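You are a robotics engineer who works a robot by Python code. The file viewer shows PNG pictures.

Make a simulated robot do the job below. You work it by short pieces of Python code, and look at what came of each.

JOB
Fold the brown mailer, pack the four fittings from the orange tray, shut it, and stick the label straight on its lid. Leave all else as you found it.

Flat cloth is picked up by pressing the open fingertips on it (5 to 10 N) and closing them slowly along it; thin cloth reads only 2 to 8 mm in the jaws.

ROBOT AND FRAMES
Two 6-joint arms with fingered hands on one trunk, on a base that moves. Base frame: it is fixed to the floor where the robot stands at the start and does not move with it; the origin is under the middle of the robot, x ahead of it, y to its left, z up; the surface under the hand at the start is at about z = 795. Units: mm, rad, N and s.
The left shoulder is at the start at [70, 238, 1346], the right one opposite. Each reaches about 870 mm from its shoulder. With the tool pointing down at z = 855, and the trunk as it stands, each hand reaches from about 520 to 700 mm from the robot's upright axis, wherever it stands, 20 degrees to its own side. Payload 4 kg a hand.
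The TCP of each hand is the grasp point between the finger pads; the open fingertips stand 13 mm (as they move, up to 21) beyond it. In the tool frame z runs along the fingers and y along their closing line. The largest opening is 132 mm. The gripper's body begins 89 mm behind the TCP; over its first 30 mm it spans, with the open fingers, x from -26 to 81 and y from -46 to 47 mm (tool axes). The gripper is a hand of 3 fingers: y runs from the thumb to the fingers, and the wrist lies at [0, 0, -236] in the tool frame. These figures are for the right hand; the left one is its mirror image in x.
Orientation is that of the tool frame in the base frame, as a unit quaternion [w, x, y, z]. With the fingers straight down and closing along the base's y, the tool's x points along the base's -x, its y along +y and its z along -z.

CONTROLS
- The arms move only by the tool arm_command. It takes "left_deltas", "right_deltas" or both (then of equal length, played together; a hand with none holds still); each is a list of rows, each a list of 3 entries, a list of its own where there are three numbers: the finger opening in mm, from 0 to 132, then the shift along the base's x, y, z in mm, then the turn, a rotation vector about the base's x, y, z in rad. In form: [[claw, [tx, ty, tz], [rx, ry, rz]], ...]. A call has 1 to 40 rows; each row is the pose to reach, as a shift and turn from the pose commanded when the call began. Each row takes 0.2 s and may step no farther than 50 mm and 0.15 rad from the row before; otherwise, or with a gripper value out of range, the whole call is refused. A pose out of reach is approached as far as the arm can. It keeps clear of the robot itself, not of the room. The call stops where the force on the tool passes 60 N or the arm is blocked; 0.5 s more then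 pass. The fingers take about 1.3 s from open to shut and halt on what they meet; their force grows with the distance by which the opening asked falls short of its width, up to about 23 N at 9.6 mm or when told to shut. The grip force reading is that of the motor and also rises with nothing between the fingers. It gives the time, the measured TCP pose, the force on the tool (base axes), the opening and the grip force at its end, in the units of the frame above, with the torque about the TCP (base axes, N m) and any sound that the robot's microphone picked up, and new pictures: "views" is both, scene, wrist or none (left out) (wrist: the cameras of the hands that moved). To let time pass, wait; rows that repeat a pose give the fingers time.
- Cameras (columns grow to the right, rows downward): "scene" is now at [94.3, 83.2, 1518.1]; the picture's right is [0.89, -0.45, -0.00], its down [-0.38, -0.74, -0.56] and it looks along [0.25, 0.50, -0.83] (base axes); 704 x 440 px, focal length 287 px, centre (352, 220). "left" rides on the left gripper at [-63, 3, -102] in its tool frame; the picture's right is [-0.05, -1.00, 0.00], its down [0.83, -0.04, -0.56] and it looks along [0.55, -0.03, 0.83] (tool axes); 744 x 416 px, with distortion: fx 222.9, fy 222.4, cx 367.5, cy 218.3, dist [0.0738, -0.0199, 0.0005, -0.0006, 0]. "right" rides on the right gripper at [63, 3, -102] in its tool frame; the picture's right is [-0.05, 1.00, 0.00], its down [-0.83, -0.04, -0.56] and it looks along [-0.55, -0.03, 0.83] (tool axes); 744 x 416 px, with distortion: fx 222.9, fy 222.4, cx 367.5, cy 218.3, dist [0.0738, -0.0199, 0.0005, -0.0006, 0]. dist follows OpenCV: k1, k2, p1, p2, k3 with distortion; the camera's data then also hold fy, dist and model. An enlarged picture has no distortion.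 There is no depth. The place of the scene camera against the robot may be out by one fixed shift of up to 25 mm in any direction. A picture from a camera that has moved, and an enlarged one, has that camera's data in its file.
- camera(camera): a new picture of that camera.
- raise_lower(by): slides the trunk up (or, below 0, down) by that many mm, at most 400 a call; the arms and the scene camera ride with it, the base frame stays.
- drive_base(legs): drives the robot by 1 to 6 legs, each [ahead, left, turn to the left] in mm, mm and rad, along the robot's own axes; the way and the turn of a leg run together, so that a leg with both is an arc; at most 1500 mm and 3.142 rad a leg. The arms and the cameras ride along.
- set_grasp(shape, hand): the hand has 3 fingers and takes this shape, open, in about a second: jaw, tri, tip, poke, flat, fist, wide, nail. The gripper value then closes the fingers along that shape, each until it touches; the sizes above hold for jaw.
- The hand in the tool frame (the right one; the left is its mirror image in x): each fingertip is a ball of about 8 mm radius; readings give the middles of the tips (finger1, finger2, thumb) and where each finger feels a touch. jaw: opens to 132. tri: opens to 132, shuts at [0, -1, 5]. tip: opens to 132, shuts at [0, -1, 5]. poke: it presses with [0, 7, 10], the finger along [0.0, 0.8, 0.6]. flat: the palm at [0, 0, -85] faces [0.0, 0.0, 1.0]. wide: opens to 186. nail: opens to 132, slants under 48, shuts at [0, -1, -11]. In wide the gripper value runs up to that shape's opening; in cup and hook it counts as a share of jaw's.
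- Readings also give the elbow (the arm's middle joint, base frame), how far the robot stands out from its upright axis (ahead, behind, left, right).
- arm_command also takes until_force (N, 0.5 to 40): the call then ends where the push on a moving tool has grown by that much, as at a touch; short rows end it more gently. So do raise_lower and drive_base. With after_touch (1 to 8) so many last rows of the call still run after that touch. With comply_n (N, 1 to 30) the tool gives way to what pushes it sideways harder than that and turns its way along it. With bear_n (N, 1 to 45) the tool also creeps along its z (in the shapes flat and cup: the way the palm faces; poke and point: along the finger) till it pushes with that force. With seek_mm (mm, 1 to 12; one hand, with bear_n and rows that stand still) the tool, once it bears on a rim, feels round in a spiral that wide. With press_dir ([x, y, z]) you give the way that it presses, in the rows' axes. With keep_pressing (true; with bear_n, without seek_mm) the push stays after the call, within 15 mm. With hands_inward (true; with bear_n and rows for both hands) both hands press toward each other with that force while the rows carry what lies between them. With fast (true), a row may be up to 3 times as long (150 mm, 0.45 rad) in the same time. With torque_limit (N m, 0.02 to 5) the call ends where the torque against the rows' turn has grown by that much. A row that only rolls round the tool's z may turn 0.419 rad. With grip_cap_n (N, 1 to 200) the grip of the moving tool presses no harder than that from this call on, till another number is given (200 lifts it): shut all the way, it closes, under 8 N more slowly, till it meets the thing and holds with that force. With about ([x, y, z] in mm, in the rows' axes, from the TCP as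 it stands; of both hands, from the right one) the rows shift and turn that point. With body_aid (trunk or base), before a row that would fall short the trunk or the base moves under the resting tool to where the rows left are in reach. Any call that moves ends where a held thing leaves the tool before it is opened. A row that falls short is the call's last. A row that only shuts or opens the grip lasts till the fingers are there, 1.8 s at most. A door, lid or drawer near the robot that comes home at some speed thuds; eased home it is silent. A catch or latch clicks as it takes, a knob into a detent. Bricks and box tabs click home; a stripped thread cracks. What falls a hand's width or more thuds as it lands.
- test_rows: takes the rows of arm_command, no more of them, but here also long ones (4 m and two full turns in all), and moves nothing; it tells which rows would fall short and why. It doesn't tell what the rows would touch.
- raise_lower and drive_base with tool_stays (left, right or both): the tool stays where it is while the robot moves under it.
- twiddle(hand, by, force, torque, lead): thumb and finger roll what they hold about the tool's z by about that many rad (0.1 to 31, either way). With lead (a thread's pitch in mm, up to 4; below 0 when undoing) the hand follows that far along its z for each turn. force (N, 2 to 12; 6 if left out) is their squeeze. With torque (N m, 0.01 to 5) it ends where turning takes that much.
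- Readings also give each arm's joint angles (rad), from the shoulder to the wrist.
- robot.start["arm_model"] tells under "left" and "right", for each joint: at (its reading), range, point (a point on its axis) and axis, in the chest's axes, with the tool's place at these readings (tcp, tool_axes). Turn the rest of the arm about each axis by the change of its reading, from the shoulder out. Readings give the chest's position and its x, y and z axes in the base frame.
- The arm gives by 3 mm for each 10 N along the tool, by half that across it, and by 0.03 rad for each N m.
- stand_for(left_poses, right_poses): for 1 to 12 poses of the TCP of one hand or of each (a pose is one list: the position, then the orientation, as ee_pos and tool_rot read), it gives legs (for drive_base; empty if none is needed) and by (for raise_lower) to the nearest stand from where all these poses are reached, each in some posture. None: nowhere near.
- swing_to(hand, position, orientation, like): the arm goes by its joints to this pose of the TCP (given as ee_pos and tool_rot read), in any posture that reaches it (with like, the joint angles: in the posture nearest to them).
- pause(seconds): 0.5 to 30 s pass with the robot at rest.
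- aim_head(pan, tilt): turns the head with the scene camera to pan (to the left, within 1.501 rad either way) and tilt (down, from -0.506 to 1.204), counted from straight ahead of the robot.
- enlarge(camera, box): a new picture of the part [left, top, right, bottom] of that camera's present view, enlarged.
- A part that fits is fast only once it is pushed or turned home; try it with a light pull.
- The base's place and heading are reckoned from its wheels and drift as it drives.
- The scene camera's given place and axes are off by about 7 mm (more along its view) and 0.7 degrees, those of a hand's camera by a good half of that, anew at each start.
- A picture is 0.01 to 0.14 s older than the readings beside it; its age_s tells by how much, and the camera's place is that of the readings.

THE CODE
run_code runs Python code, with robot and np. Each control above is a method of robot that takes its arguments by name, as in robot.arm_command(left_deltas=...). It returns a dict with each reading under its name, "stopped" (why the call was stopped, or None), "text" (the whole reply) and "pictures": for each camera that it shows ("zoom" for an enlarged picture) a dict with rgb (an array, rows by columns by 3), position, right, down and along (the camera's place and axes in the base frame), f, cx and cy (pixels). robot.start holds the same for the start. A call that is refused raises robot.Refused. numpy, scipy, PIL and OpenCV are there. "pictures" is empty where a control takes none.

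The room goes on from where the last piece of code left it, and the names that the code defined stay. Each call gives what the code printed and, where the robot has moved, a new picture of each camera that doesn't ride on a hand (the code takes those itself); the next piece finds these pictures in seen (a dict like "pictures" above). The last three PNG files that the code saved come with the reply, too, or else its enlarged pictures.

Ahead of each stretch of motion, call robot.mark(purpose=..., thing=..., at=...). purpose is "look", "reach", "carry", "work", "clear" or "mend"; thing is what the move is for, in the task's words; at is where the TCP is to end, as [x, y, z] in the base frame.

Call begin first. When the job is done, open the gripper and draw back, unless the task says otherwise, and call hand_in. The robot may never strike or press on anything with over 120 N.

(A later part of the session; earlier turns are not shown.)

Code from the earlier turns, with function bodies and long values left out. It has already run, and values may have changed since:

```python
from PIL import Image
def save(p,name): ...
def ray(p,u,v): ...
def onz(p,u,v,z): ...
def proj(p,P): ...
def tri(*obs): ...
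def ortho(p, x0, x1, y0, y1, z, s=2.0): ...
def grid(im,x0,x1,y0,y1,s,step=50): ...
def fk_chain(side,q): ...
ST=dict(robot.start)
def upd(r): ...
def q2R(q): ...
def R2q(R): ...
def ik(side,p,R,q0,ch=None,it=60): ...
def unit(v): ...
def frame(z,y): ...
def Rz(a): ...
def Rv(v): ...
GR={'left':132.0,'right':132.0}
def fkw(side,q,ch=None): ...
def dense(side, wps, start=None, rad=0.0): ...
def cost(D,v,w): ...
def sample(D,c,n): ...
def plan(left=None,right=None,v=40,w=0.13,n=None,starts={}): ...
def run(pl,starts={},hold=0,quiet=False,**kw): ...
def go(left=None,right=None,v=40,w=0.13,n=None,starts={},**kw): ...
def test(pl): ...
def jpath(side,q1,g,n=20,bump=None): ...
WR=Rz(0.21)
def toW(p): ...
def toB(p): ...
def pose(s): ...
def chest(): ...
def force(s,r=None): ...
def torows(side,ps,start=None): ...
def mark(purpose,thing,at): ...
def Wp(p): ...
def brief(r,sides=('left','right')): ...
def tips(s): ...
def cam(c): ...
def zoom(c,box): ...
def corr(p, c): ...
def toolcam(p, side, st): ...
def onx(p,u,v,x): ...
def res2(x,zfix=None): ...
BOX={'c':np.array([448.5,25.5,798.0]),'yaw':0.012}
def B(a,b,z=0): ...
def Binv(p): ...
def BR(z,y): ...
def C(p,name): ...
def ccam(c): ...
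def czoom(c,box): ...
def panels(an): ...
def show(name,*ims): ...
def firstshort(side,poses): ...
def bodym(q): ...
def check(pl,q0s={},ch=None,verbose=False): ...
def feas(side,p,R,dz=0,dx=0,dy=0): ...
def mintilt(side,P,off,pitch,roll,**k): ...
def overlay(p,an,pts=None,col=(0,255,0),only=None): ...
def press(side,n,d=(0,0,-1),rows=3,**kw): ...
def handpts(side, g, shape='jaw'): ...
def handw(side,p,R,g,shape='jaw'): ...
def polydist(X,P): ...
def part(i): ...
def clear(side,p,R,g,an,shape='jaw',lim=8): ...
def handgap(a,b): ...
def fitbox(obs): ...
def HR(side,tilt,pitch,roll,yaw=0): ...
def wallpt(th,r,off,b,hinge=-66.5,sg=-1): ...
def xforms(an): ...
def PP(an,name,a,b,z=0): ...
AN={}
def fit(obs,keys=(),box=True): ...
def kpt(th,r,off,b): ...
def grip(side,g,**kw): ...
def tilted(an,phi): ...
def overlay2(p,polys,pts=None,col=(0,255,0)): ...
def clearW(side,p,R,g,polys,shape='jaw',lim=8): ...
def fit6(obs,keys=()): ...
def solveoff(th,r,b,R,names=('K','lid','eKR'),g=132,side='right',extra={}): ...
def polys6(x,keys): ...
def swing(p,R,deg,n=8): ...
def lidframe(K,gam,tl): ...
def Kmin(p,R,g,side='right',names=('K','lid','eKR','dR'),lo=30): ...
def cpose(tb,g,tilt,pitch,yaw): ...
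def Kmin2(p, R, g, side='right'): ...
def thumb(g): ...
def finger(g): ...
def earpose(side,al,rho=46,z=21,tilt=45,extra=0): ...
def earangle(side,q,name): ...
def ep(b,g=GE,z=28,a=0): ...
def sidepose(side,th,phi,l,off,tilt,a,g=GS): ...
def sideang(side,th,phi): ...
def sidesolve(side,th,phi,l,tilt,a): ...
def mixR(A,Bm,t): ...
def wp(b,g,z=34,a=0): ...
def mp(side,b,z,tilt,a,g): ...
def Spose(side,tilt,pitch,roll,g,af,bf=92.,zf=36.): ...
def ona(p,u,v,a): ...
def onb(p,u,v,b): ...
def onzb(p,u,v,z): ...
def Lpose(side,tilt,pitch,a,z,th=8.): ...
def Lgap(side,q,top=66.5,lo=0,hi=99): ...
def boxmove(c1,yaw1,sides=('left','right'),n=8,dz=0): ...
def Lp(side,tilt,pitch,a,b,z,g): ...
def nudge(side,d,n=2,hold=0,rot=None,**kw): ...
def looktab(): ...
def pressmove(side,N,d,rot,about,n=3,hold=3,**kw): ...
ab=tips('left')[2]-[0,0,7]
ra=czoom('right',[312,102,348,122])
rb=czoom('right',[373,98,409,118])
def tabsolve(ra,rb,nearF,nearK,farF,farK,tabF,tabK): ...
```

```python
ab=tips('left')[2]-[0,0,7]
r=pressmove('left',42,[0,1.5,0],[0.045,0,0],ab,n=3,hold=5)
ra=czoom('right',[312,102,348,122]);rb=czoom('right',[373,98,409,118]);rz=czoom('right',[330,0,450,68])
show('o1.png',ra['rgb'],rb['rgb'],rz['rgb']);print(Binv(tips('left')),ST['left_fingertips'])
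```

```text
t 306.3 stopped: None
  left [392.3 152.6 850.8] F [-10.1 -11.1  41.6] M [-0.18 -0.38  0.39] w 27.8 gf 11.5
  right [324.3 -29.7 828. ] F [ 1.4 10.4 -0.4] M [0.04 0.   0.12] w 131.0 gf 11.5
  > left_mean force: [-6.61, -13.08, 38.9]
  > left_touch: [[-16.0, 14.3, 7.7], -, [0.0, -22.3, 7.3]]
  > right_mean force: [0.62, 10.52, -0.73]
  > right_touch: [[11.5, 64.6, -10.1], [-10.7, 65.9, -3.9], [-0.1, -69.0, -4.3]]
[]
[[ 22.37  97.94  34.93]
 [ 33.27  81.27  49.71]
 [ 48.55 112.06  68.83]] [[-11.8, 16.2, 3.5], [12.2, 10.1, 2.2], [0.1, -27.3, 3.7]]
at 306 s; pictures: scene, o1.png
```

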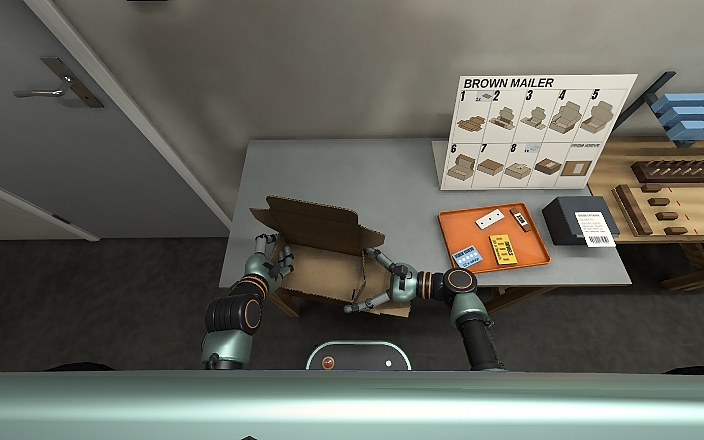

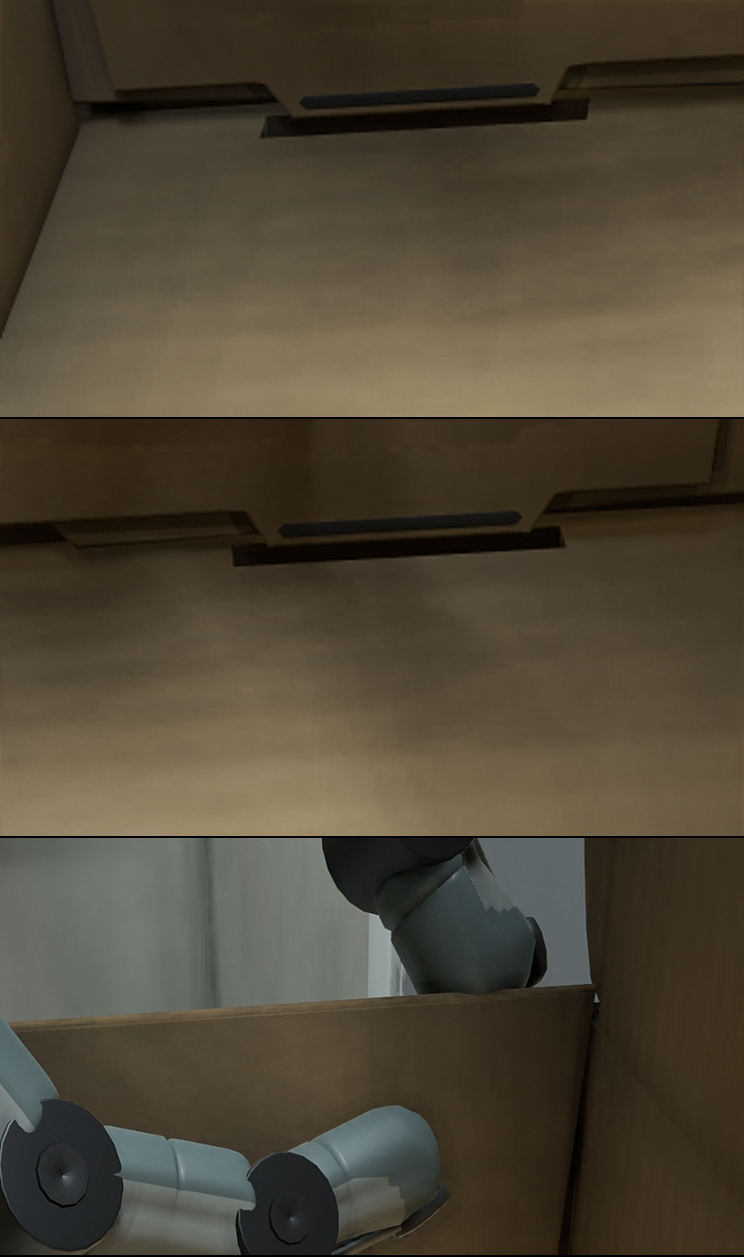

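```python
tabsolve(ra,rb,[(261,138),(587,119)],[(233,566-418),(565,547-418)],[(266,117),(588,99)],[(232,546-418),(561,527-418)],[(292,117),(553,103)],[(271,547-418),(533,530-418)])
s=ccam('scene');uv=proj(s,np.array([B(40,106,64)]))[0].astype(int)
s1=czoom('scene',[int(uv[0])-20,int(uv[1])-12,int(uv[0])+20,int(uv[1])+13]);l=ccam('left')
print(Binv(s1['position']),Binv(l['position']))
show('o1.png',overlay(s1,AN,pts=tips('left'),only=[' ']),l['rgb'])
```

```text
near [[-37.7 102.3   1.5]
 [ 32.2 101.1   1.5]] far [[-37.7 106.5   1.5]
 [ 32.4 105.1   1.5]] 69.88668974815891 70.12501924075909
0 b-near 7.4 spacing 71.86
1.5 b-near 3.7 spacing 70.91
2.5 b-near 1.2 spacing 70.28
3.5 b-near -1.3 spacing 69.65
4.5 b-near -3.8 spacing 69.02
[-196.1  -125.78  709.77] [-78.46 141.78  89.63]
at 306 s; pictures: o1.png
```

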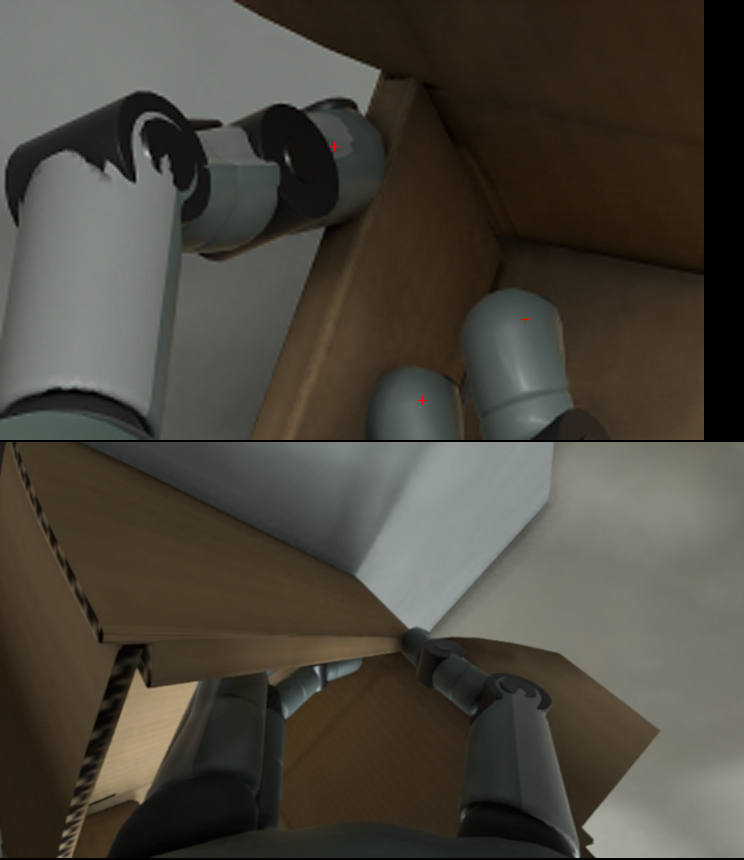

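```python
l1=czoom('left',[60,170,220,270]);l2=czoom('left',[360,170,470,235])
show('o1.png',l1['rgb'],l2['rgb'])
p,R=pose('left');q0=np.array(ST['left_joint angles']);print(q0,bodym(q0))
fb=tips('left')[0];tb=tips('left')[2]
Q=Rz(BOX['yaw'])
for ra_,rz_ in ((0.2,0),(0.15,-0.05),(0.1,-0.1),(0.25,0.05),(0.3,0.1),(0.05,-0.15)):
    Rr=Rv(Q@np.array([ra_,0,rz_]));pn=fb+Rr@(p-fb)
    out=[]
    for dy in(0,-20):
        qq,e,mg,_=ik('left',pn,Rr@R,q0,(chest()[0]+[0,dy,0],chest()[1]));out.append((float(round(e,1)),float(round(bodym(qq),2)),float(round(qq[6],2))))
    print(ra_,rz_,'thumb db',(Q.T@(Rr@(tb-fb)-(tb-fb))).round(1),out)
```

```text
[-0.64 -0.07  0.    2.06  0.19 -0.54 -2.9 ] 0.08700000000000001
0.2 0 thumb db [ 0.  -7.   2.1] [(0.0, -0.06, -3.0), (0.0, 0.04, -2.9)]
0.15 -0.05 thumb db [ 0.5 -6.5  1.6] [(5.9, 0.02, -3.0), (0.0, 0.12, -2.94)]
0.1 -0.1 thumb db [ 1.1 -6.1  1.1] [(10.2, 0.1, -3.0), (0.0, 0.2, -2.97)]
0.25 0.05 thumb db [-0.5 -7.5  2.6] [(0.0, -0.13, -2.94), (0.0, -0.04, -2.84)]
0.3 0.1 thumb db [-1.  -8.1  3. ] [(0.0, -0.2, -2.82), (0.0, -0.11, -2.75)]
0.05 -0.15 thumb db [ 1.7 -5.8  0.6] [(14.2, 0.19, -3.0), (0.0, 0.28, -3.0)]
at 306 s; pictures: o1.png
```

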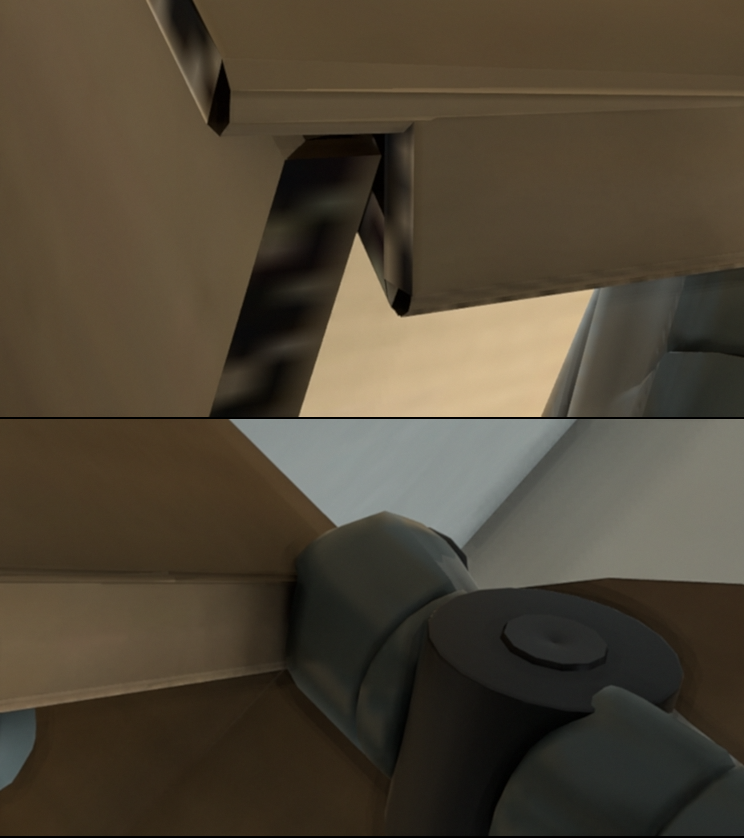

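```python
r=press('left',5,rows=4)
fb=tips('left')[0]
r=pressmove('left',5,[0,-1.0,0],[0.105,0,-0.04],fb,n=4,hold=1)
ra=czoom('right',[312,102,348,122]);rb=czoom('right',[373,98,409,118]);l2=czoom('left',[340,150,480,240])
s1=czoom('scene',[int(uv[0])-20,int(uv[1])-12,int(uv[0])+20,int(uv[1])+13])
show('o1.png',ra['rgb'][:200],rb['rgb'][:200],l2['rgb'],overlay(s1,AN,pts=tips('left'),only=[' ']));print(Binv(tips('left')),ST['left_fingertips'],ST['left_joint angles'])
```

```text
t 307.4 stopped: None
  left [393.2 155.  856.1] F [-0.  -3.9  7.2] M [-0.16 -0.07  0.13] w 26.2 gf 7.0
  right [326.3 -30.  826.9] F [-0.8  5.5  0.8] M [-0.   -0.1   0.18] w 130.9 gf 12.7
  > left_mean force: [-1.08, -7.84, 18.58]
  > left_touch: [[-16.8, 16.7, 5.4], -, [0.7, -17.6, 7.1]]
  > right_mean force: [-2.16, 6.88, 0.36]
  > right_touch: [[11.4, 64.8, -10.4], [-11.4, 65.9, -3.6], [0.1, -68.6, -4.9]]
t 308.7 stopped: None
  left [391.6 151.8 856.7] F [ 0.1 -3.   5.4] M [-0.25 -0.09  0.21] w 24.7 gf 5.4
  right [326.4 -30.5 826.9] F [0.3 4.4 1. ] M [-0.01 -0.05  0.18] w 130.9 gf 12.3
  > left_touch: [[-16.5, 18.6, 6.1], -, [1.2, -18.0, 9.1]]
  > right_touch: [[12.5, 65.3, -10.2], [-11.4, 65.1, -4.9], [-0.1, -68.4, -4.2]]
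[]
[[ 21.1   97.06  36.28]
 [ 29.48  78.24  49.15]
 [ 48.43 108.54  72.28]] [[-11.6, 20.9, 6.4], [12.0, 16.0, 3.4], [-1.0, -24.5, 5.1]] [-0.654, -0.127, 0.0, 2.105, 0.119, -0.586, -3.004]
at 309 s; pictures: scene, o1.png
```

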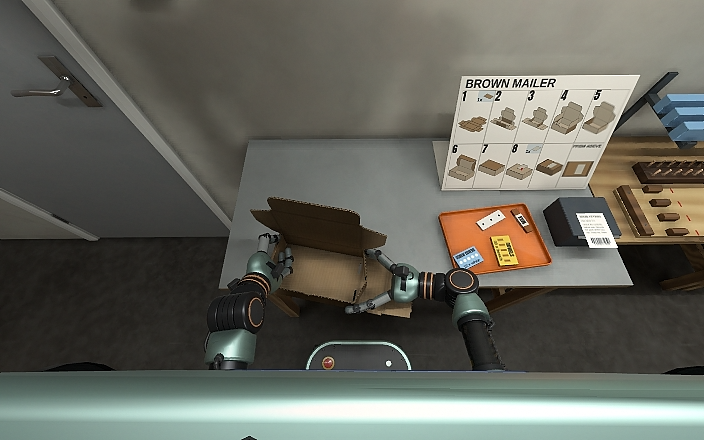

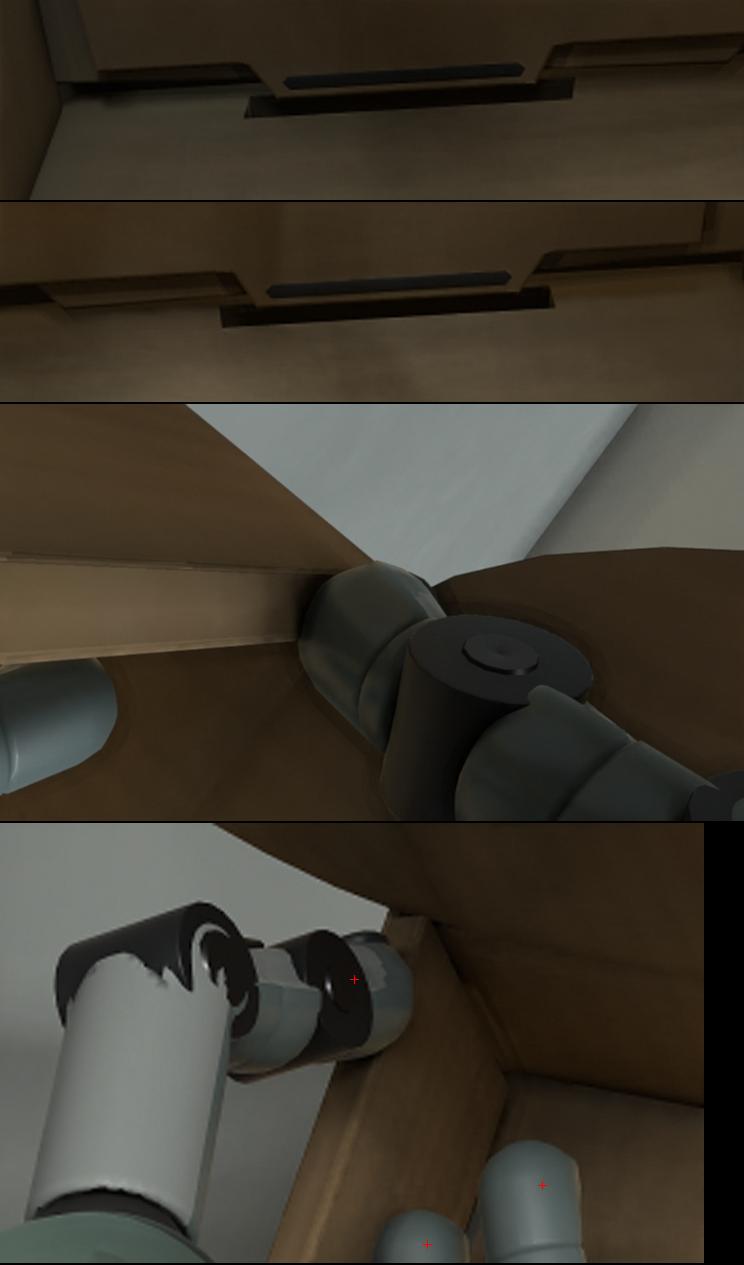

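```python
r=press('left',36,rows=6)
print([ (k,v) for k,v in r.items() if 'sound' in k or 'heard' in k])
ra=czoom('right',[312,102,348,122]);rb=czoom('right',[373,98,409,118]);l2=czoom('left',[340,150,480,240]);l1=czoom('left',[60,170,220,270])
show('o1.png',ra['rgb'][:200],rb['rgb'][:200],l2['rgb'],l1['rgb']);print(Binv(tips('left')),ST['left_fingertips'],ST['left_joint angles'])
```

```text
t 310.1 stopped: None
  left [389.7 152.  848.3] F [-10.2  -8.5  32.2] M [-0.17 -0.51  0.31] w 31.4 gf 5.0
  right [325.2 -29.2 828.4] F [ 2.   8.6 -0.1] M [ 0.03 -0.04  0.01] w 131.0 gf 12.4
  > left_mean force: [-4.58, -8.21, 23.21]
  > left_touch: [[-15.7, 14.8, 9.0], -, [-0.1, -25.8, 7.6]]
  > right_mean force: [-0.08, 7.0, -0.54]
  > right_touch: [[12.6, 64.6, -10.2], [-11.4, 64.7, -4.1], [-0.7, -69.3, -5.5]]
[]
[[ 20.2   99.7   32.23]
 [ 27.96  78.2   40.5 ]
 [ 49.12 110.15  69.47]] [[-12.3, 16.2, 4.0], [12.0, 16.0, 3.4], [0.0, -30.5, 4.6]] [-0.653, -0.129, 0.0, 2.056, 0.131, -0.511, -3.018]
at 310 s; pictures: scene, o1.png
```

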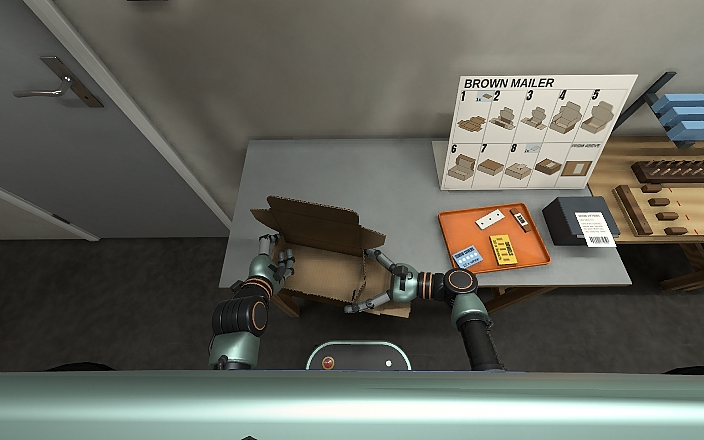

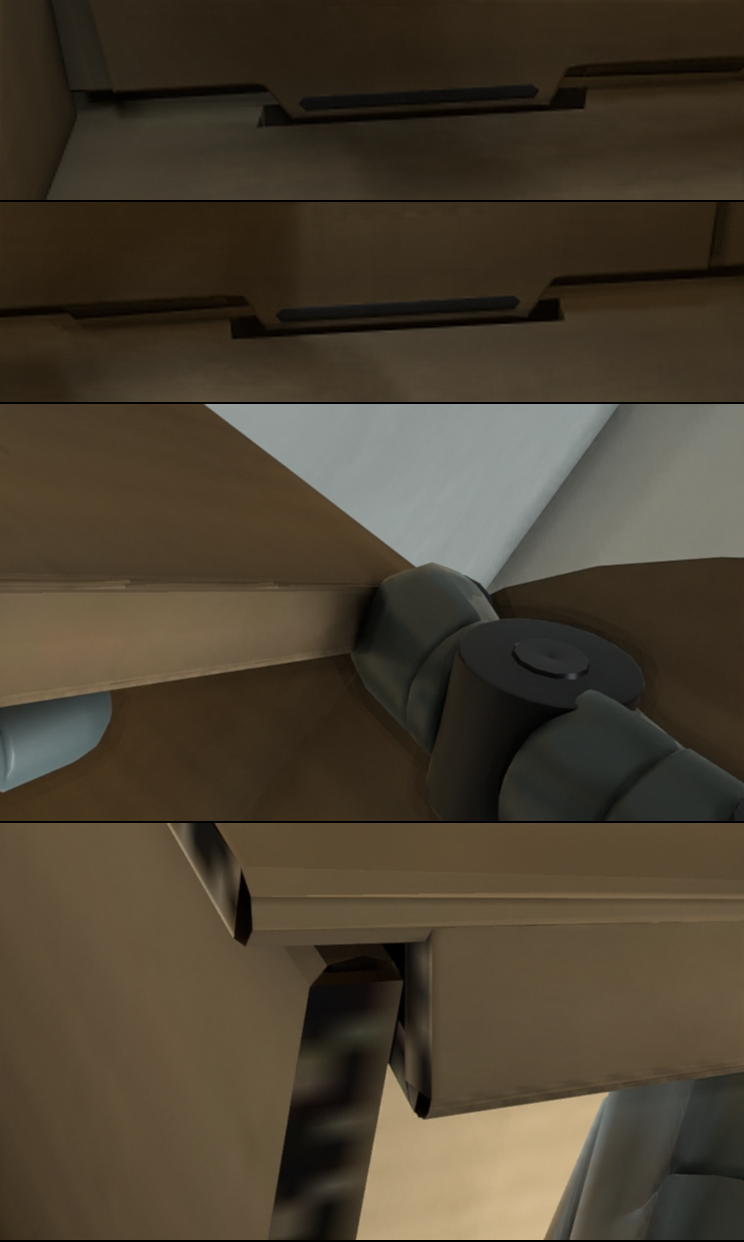

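```python
tabsolve(ra,rb,[(258,127),(584,108)],[(232,339-202),(564,319-202)],[(263,106),(585,88)],[(231,319-202),(560,299-202)],[(291,120),(550,105)],[(268,331-202),(530,315-202)])
r=press('left',45,rows=6)
print([ (k,v) for k,v in r.items() if 'sound' in k or 'heard' in k])
ra=czoom('right',[312,102,348,122]);rb=czoom('right',[373,98,409,118]);l2=czoom('left',[340,150,480,240]);l1=czoom('left',[60,170,220,270])
show('o1.png',ra['rgb'][:200],rb['rgb'][:200],l2['rgb'],l1['rgb']);print(Binv(tips('left')),ST['left_fingertips'],ST['left_joint angles'])
```

```text
near [[-37.4 104.    1.5]
 [ 33.3 102.9   1.5]] far [[-37.5 108.2   1.5]
 [ 33.5 107.    1.5]] 70.72342806088324 70.96923264727434
0 b-near 4.9 spacing 71.99
1.5 b-near 1.1 spacing 71.05
2.5 b-near -1.4 spacing 70.42
3.5 b-near -3.9 spacing 69.79
4.5 b-near -6.4 spacing 69.16
t 311.4 stopped: None
  left [389.  150.9 843.9] F [-12.  -13.7  43.5] M [-0.11 -0.48  0.36] w 35.9 gf 5.1
  right [324.7 -29.4 828.8] F [ 0.2 10.   0. ] M [ 0.05 -0.05  0.07] w 131.0 gf 11.5
  > left_mean force: [-9.62, -14.88, 40.0]
  > left_touch: [[-15.7, 12.8, 9.3], -, [0.2, -31.4, 8.1]]
  > right_mean force: [-0.59, 9.7, -0.49]
  > right_touch: [[11.3, 64.8, -10.2], [-10.7, 65.0, -4.3], [0.2, -68.4, -3.0]]
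[]
[[ 19.37  98.21  29.43]
 [ 27.65  77.07  35.96]
 [ 51.93 111.43  69.53]] [[-11.6, 15.4, 2.5], [12.0, 16.0, 3.4], [0.3, -36.5, 5.3]] [-0.649, -0.126, 0.0, 2.028, 0.134, -0.473, -3.021]
at 311 s; pictures: scene, o1.png
```

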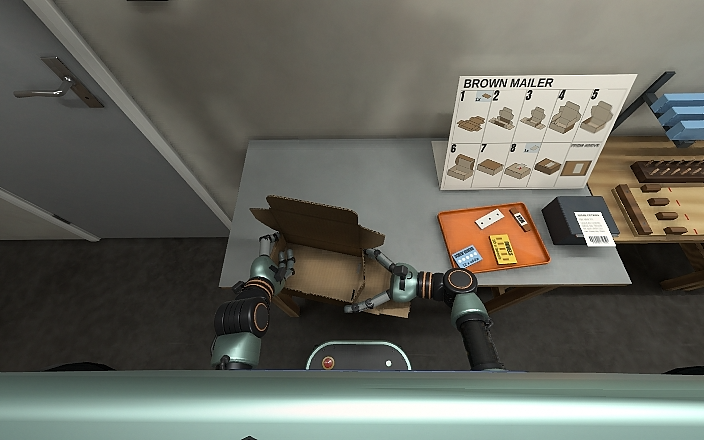

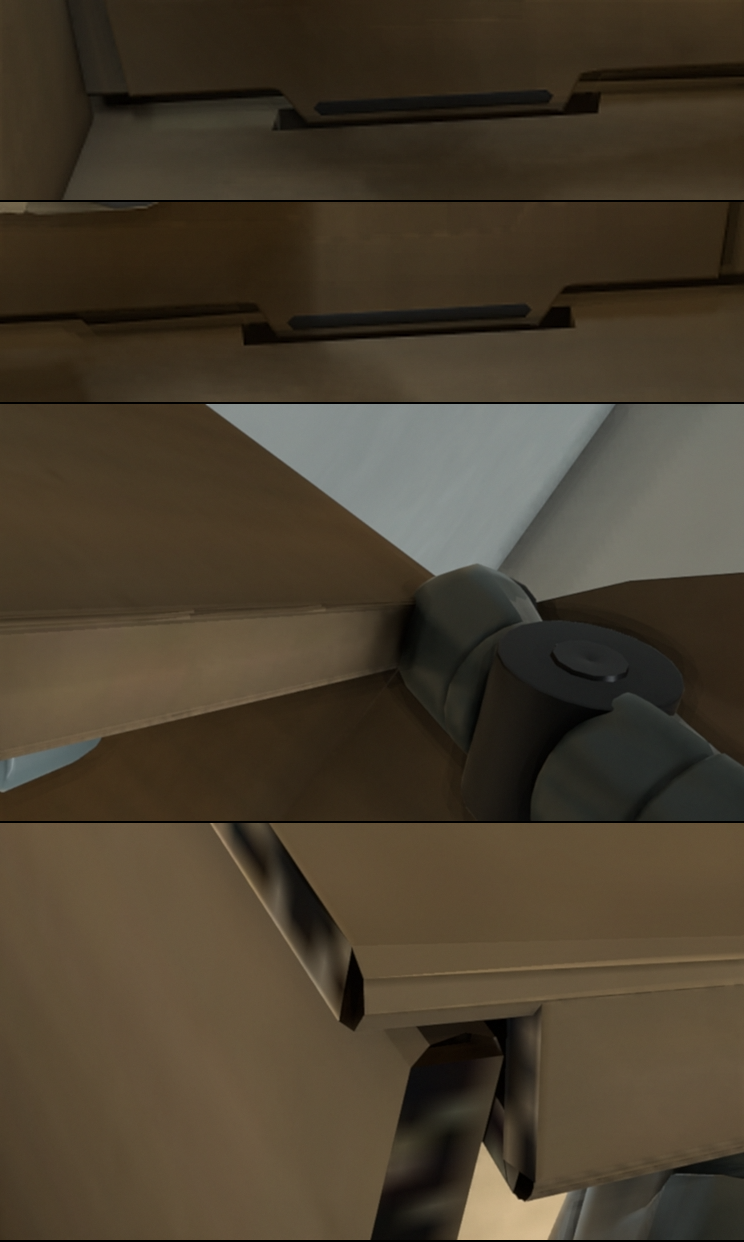

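```python
r=press('left',5,rows=5)
print(Binv(tips('left')),ST['left_fingertips'])
r=upd(robot.drive_base(legs=[[0,-20,0]],tool_stays='both'));brief(r);print(chest()[0],ST['left_joint angles'],ST['right_joint angles'])
print(Binv(tips('left')),ST['left_fingertips'])
l2=czoom('left',[340,150,480,240]);ra=czoom('right',[312,102,348,122]);rb=czoom('right',[373,98,409,118])
show('o1.png',ra['rgb'][:200],rb['rgb'][:200],l2['rgb'])
```

```text
t 312.8 stopped: None
  left [391.4 153.1 852. ] F [ 1.  -1.3  7.6] M [-0.15 -0.16  0.15] w 28.1 gf 5.1
  right [325.4 -30.4 826.5] F [-2.6  2.1  1.2] M [ 0.03 -0.09  0.19] w 130.9 gf 11.4
  > left_mean force: [-2.23, -5.83, 18.57]
  > left_touch: [[-16.3, 18.0, 5.9], -, [1.1, -24.3, 8.7]]
  > right_mean force: [-2.22, 4.55, 0.4]
  > right_touch: [[11.8, 63.6, -10.7], [-11.0, 65.1, -3.8], [-0.5, -69.8, -3.9]]
[[ 20.34  98.35  31.35]
 [ 29.06  79.53  44.3 ]
 [ 50.63 110.23  70.96]] [[-11.7, 21.3, 6.2], [12.0, 16.0, 3.4], [0.4, -28.5, 5.2]]
t 313.9 stopped: None
  left [391.5 151.  852.6] F [-0.4 -3.   9.1] M [-0.09 -0.13  0.16] w 27.9 gf 5.5
  right [326.1 -33.  826.7] F [-0.7  2.3  1.4] M [ 0.02 -0.08  0.29] w 130.9 gf 12.3
  > left_touch: [[-15.7, 18.4, 6.6], -, [-0.4, -22.7, 9.0]]
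  > right_touch: [[11.1, 64.3, -10.6], [-11.3, 64.7, -4.5], [0.6, -70.0, -4.1]]
[   0.61  -63.83 1346.8 ] [-0.648, -0.024, 0.0, 2.086, 0.129, -0.564, -2.916] [-0.309, -0.124, 0.0, 1.496, 1.264, -1.295, -0.335]
[[ 20.77  96.37  31.96]
 [ 29.46  77.53  44.89]
 [ 50.66 108.09  71.81]] [[-11.7, 21.3, 6.2], [12.0, 16.0, 3.4], [0.4, -28.4, 4.7]]
at 314 s; pictures: scene, o1.png
```

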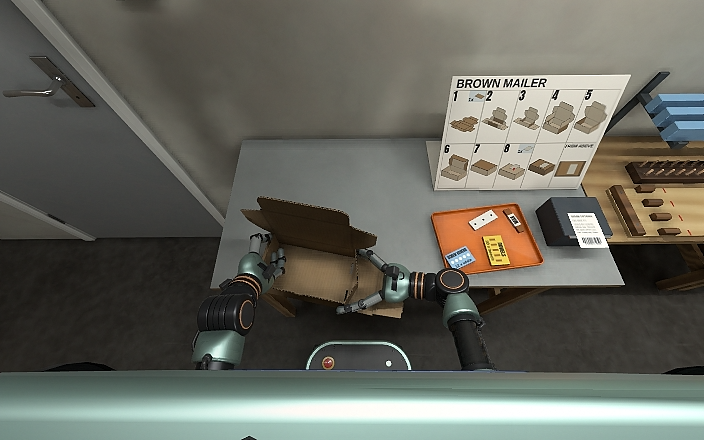

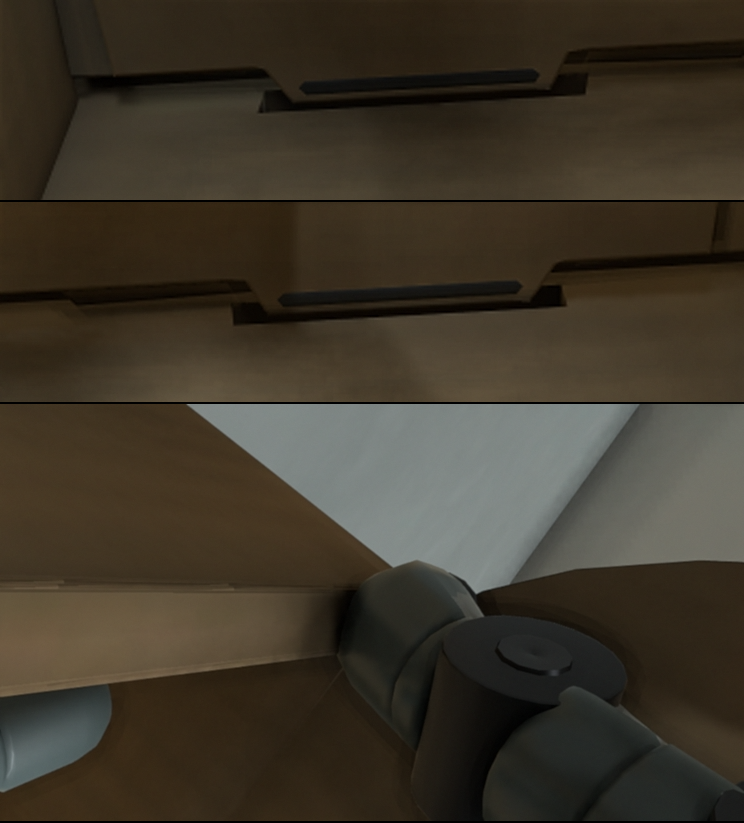

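```python
fb=tips('left')[0]
r=pressmove('left',3,[0,-0.5,0],[0.125,0,0],fb,n=4,hold=1)
ra=czoom('right',[312,102,348,122]);rb=czoom('right',[373,98,409,118]);l2=czoom('left',[340,150,480,240])
s=ccam('scene');uv=proj(s,np.array([B(40,104,64)]))[0].astype(int)
s1=czoom('scene',[int(uv[0])-20,int(uv[1])-12,int(uv[0])+20,int(uv[1])+13])
show('o1.png',ra['rgb'][:200],rb['rgb'][:200],l2['rgb'],overlay(s1,AN,pts=tips('left'),only=[' ']));print(Binv(tips('left')),ST['left_fingertips'],ST['left_joint angles'])
```

```text
t 315.1 stopped: None
  left [393.3 148.9 853.9] F [ 0.9 -1.4  4.2] M [-0.11 -0.12  0.11] w 26.4 gf 4.7
  right [326.  -32.9 826.7] F [-1.   1.1  2.1] M [-0.   -0.02  0.09] w 130.9 gf 12.1
  > left_touch: [[-17.1, 20.7, 8.0], -, [-1.2, -21.5, 8.9]]
  > right_touch: [[12.1, 64.7, -9.2], [-11.1, 64.9, -4.0], [-0.2, -70.0, -4.1]]
[]
[[ 22.04  96.69  31.9 ]
 [ 31.7   77.11  44.04]
 [ 51.02 103.53  72.71]] [[-11.7, 23.3, 6.4], [12.0, 16.0, 3.4], [0.0, -25.8, 4.5]] [-0.66, -0.14, 0.0, 2.08, -0.023, -0.517, -2.993]
at 315 s; pictures: scene, o1.png
```

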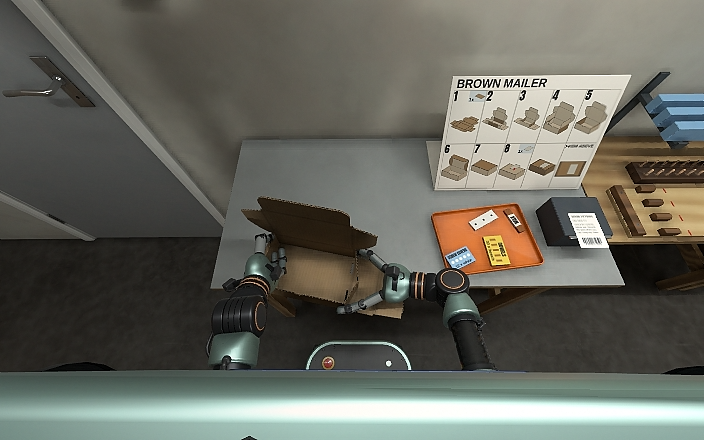

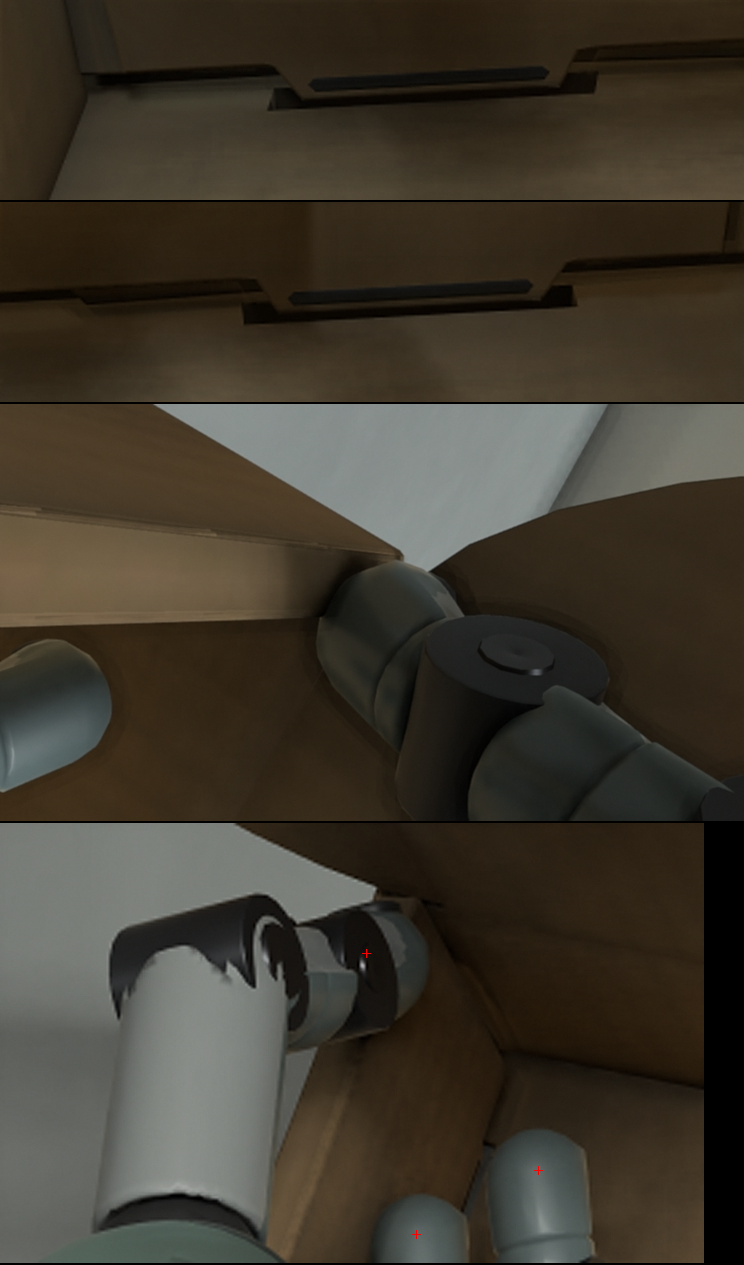

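```python
r=press('left',40,rows=7)
print([ (k,v) for k,v in r.items() if 'sound' in k or 'heard' in k])
ra=czoom('right',[312,102,348,122]);rb=czoom('right',[373,98,409,118]);l2=czoom('left',[340,150,480,240]);l1=czoom('left',[60,170,220,270])
show('o1.png',ra['rgb'][:200],rb['rgb'][:200],l2['rgb'],l1['rgb']);print(Binv(tips('left')),ST['left_fingertips'],ST['left_joint angles'])
```

```text
t 316.8 stopped: None
  left [390.6 146.1 844.5] F [-13.2 -10.5  38.1] M [ 0.1  -0.45  0.17] w 34.4 gf 4.5
  right [323.2 -32.  827.8] F [2.1 6.  0.8] M [-0.01  0.03 -0.07] w 130.9 gf 11.7
  > left_mean force: [-6.33, -8.05, 25.88]
  > left_touch: [[-16.4, 13.6, 11.0], -, [-1.3, -30.1, 7.6]]
  > right_mean force: [0.65, 4.62, 0.18]
  > right_touch: [[11.8, 65.1, -8.6], [-11.1, 65.9, -3.1], [0.1, -68.9, -2.4]]
[]
[[ 23.79  96.31  29.31]
 [ 30.16  74.08  34.3 ]
 [ 52.68 102.82  69.82]] [[-11.6, 15.3, 4.9], [12.0, 16.0, 3.4], [0.1, -33.5, 5.2]] [-0.656, -0.136, 0.0, 2.019, -0.035, -0.422, -2.981]
at 317 s; pictures: scene, o1.png
```

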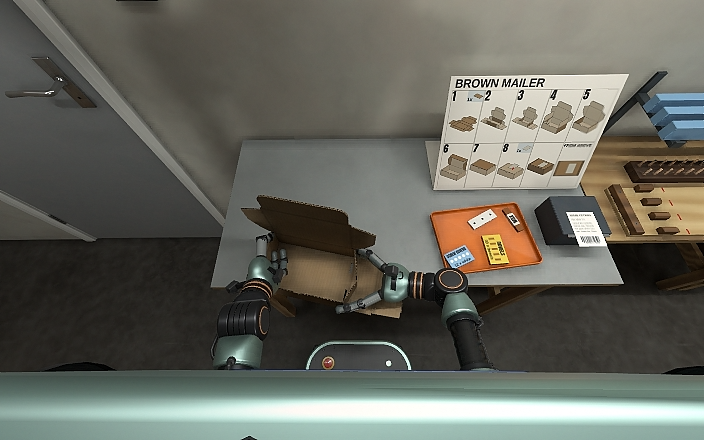

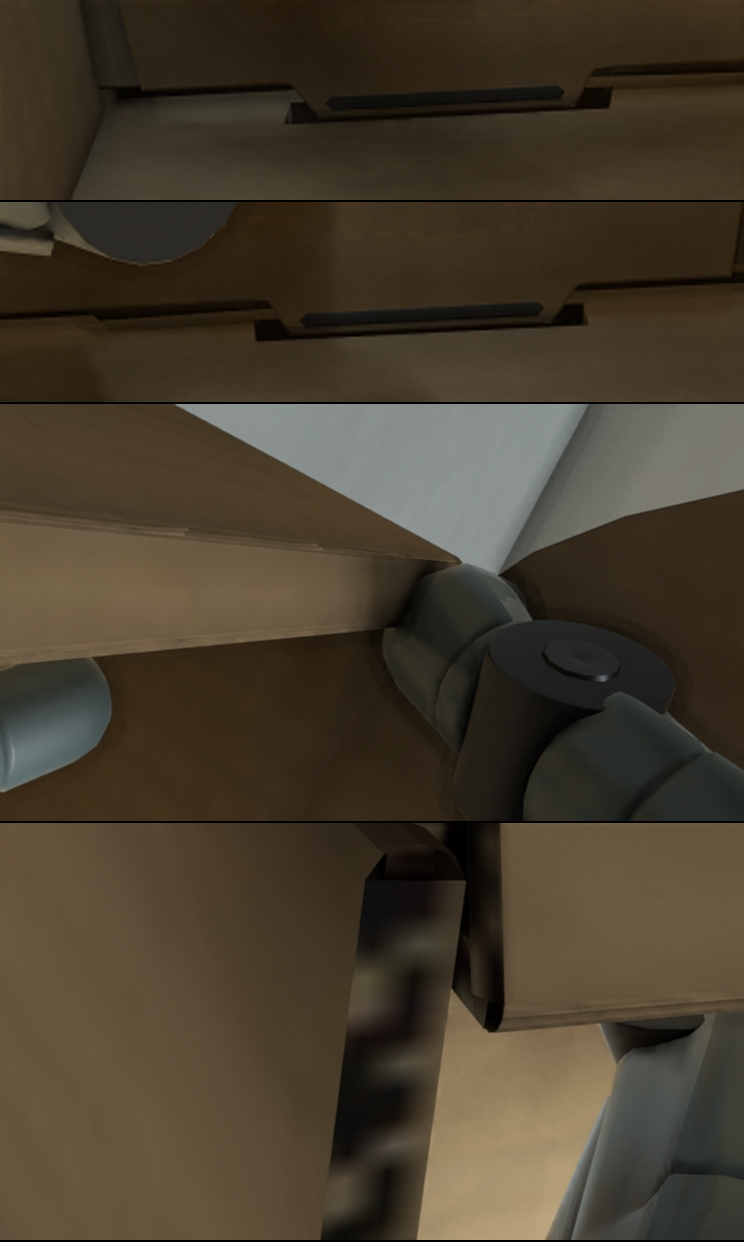

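```python
def tabs():
    ra=czoom('right',[312,102,348,122]);rb=czoom('right',[373,98,409,118])
    f=lambda im:np.clip((im/255.)**0.6*330,0,255).astype(np.uint8)
    show('o1.png',f(ra['rgb'][30:190]),f(rb['rgb'][30:190]));print(Binv(tips('left')),ST['left_fingertips'],ST['left_joint angles']);return ra,rb
ab=tips('left')[2]-[0,0,7]
r=pressmove('left',5,[0,0,0],[-0.032,0,0],ab,n=4,hold=2)
ra,rb=tabs()
```

```text
t 318.2 stopped: None
  left [393.7 148.2 852.6] F [-0.5 -1.1  9. ] M [-0.03 -0.18  0.03] w 27.1 gf 5.1
  right [324.8 -33.1 827.9] F [-1.2  0.8  0.1] M [0.03 0.   0.06] w 130.9 gf 11.5
  > left_mean force: [-0.45, -1.02, 8.97]
  > left_touch: [[-16.9, 17.2, 5.9], -, [-2.6, -21.6, 8.8]]
  > right_mean force: [-1.01, 0.78, 0.06]
  > right_touch: [[11.3, 65.5, -9.7], [-10.6, 65.4, -3.0], [0.0, -70.2, -3.9]]
[]
[[ 23.3   97.24  33.74]
 [ 32.33  76.2   43.15]
 [ 53.04 103.27  71.67]] [[-12.4, 19.9, 4.9], [12.0, 16.0, 3.4], [0.6, -26.9, 5.5]] [-0.658, -0.117, 0.0, 2.075, 0.017, -0.511, -2.99]
at 318 s; pictures: scene, o1.png
```

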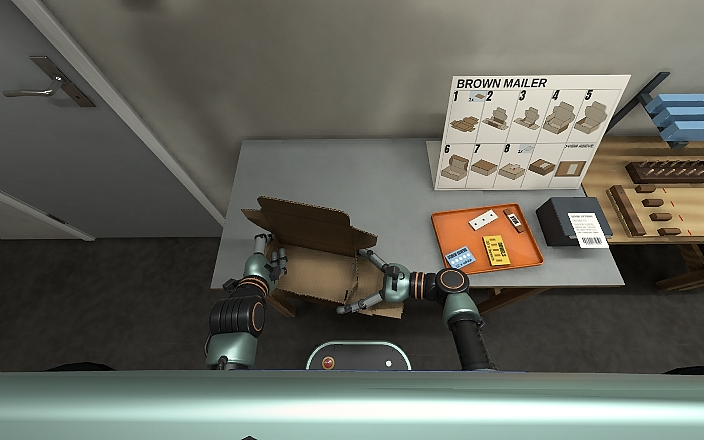

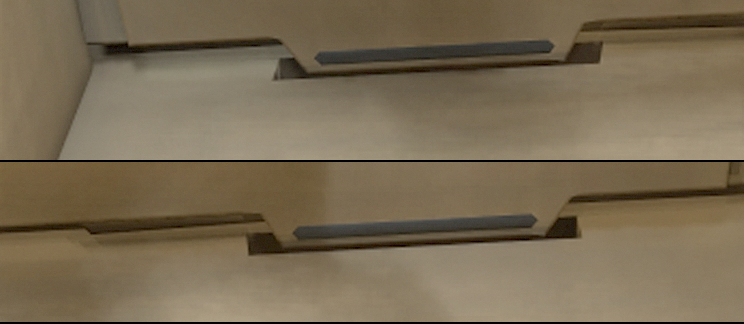

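```python
ab=tips('left')[2]-[0,0,7]
r=pressmove('left',3,[0,0,0],[-0.035,0,0],ab,n=3,hold=3)
ra,rb=tabs()
```

```text
t 319.6 stopped: None
  left [394.4 147.7 855.6] F [ 1.6 -0.6  4.8] M [ 0.03 -0.07  0.02] w 25.0 gf 5.1
  right [325.  -33.2 827.8] F [-1.4 -0.3  1.2] M [ 0.   -0.03  0.1 ] w 130.9 gf 12.0
  > left_mean force: [1.86, -0.04, 4.65]
  > left_touch: [[-16.8, 16.0, 6.2], -, [-3.1, -20.4, 8.8]]
  > right_mean force: [-1.49, 0.2, 0.52]
  > right_touch: [[11.9, 65.2, -10.0], [-11.2, 64.5, -3.4], [-0.5, -70.1, -5.1]]
[]
[[ 25.29  95.85  37.47]
 [ 32.97  75.5   46.74]
 [ 51.73 103.15  72.56]] [[-11.4, 18.7, 5.4], [12.0, 16.0, 3.4], [-0.2, -24.4, 4.9]] [-0.656, -0.094, 0.0, 2.089, 0.058, -0.538, -2.974]
at 320 s; pictures: scene, o1.png
```

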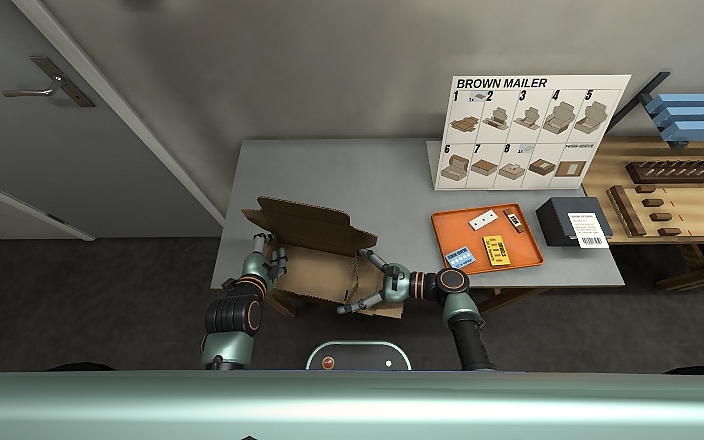

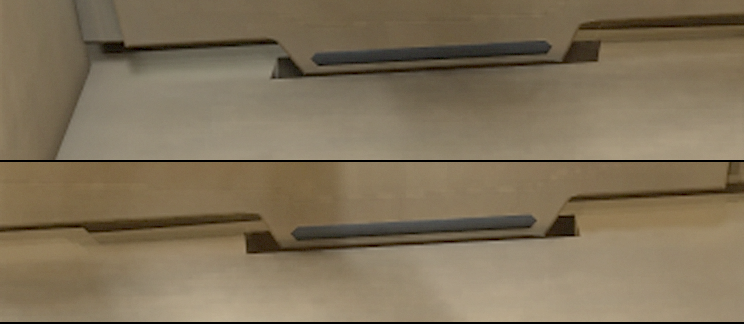

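```python
r=press('left',34,rows=6)
print([ (k,v) for k,v in r.items() if 'sound' in k or 'heard' in k])
ra,rb=tabs()
```

```text
t 321.2 stopped: None
  left [392.6 146.5 847. ] F [-8.1 -7.3 30.1] M [ 0.23 -0.63  0.04] w 30.7 gf 5.0
  right [326.2 -32.1 828.3] F [2.1 5.5 0.4] M [0.02 0.06 0.01] w 130.9 gf 11.8
  > left_mean force: [-3.44, -4.8, 21.78]
  > left_touch: [[-16.9, 11.9, 8.2], -, [-0.7, -27.1, 8.4]]
  > right_mean force: [0.42, 3.33, 0.39]
  > right_touch: [[11.7, 65.0, -9.1], [-10.7, 65.5, -2.7], [-0.1, -69.9, -3.1]]
[]
[[ 25.99  96.99  32.1 ]
 [ 31.91  74.12  37.79]
 [ 52.63 103.19  69.12]] [[-12.2, 14.3, 4.8], [12.0, 16.0, 3.4], [0.3, -30.0, 5.0]] [-0.656, -0.093, 0.0, 2.037, 0.061, -0.447, -2.983]
at 321 s; pictures: scene, o1.png
```

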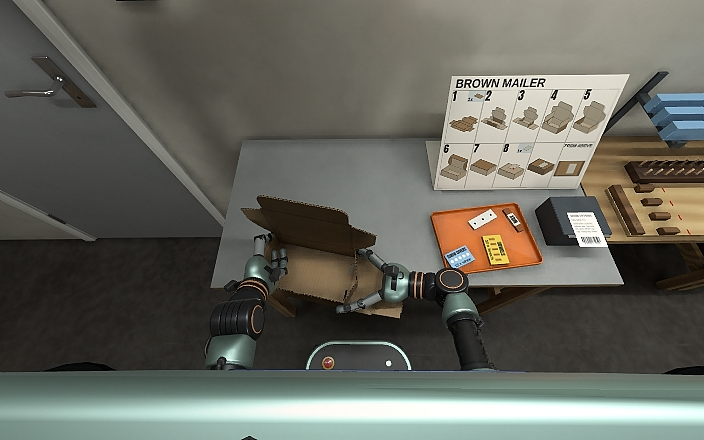

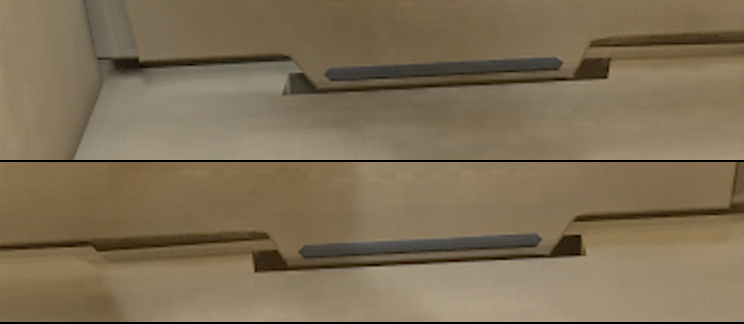

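```python
ab=tips('left')[2]-[0,0,7]
r=pressmove('left',3,[0,0,0],[-0.08,0,0],ab,n=4,hold=3)
ra,rb=tabs();im0=np.array(Image.open('o1.png'))
r=press('left',22,rows=5)
print([ (k,v) for k,v in r.items() if 'sound' in k or 'heard' in k])
ra,rb=tabs();show('o1.png',im0,np.array(Image.open('o1.png')))
```

```text
t 322.9 stopped: None
  left [392.7 147.4 855.5] F [ 1.6 -0.8  4.2] M [-0.01 -0.08  0.04] w 24.6 gf 4.9
  right [327.4 -32.4 825.9] F [-1.6  1.   1.3] M [-0.01 -0.04  0.11] w 130.9 gf 11.8
  > left_mean force: [1.72, 0.4, 6.91]
  > left_touch: [[-18.3, 14.4, 5.3], -, [-2.9, -19.8, 8.9]]
  > right_mean force: [-1.24, 0.18, 0.72]
  > right_touch: [[12.0, 64.9, -10.1], [-11.2, 65.7, -2.9], [0.4, -70.3, -4.8]]
[]
[[ 23.9   94.74  38.07]
 [ 31.25  74.05  48.03]
 [ 49.05 102.99  72.21]] [[-12.0, 17.4, 5.2], [12.0, 16.0, 3.4], [0.2, -24.0, 3.5]] [-0.649, -0.031, 0.0, 2.1, 0.152, -0.574, -2.934]
t 324.1 stopped: None
  left [394.  145.2 852.5] F [-1.8 -1.1 20.1] M [ 0.17 -0.4   0.  ] w 27.7 gf 5.0
  right [326.3 -32.  827. ] F [1.5 2.1 0.8] M [-0.01  0.    0.04] w 130.9 gf 11.6
  > left_mean force: [-0.51, -1.54, 15.14]
  > left_touch: [[-17.6, 11.5, 5.2], -, [-2.5, -23.5, 8.6]]
  > right_mean force: [0.03, 1.34, 0.07]
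  > right_touch: [[11.7, 65.7, -9.7], [-10.9, 65.5, -2.9], [-0.1, -70.3, -2.8]]
[]
[[ 27.1   94.44  37.65]
 [ 33.19  72.17  44.85]
 [ 52.67 102.91  71.35]] [[-12.1, 14.2, 4.4], [12.0, 16.0, 3.4], [-0.3, -27.3, 4.3]] [-0.648, -0.037, 0.0, 2.072, 0.159, -0.527, -2.95]
at 324 s; pictures: scene, o1.png
```

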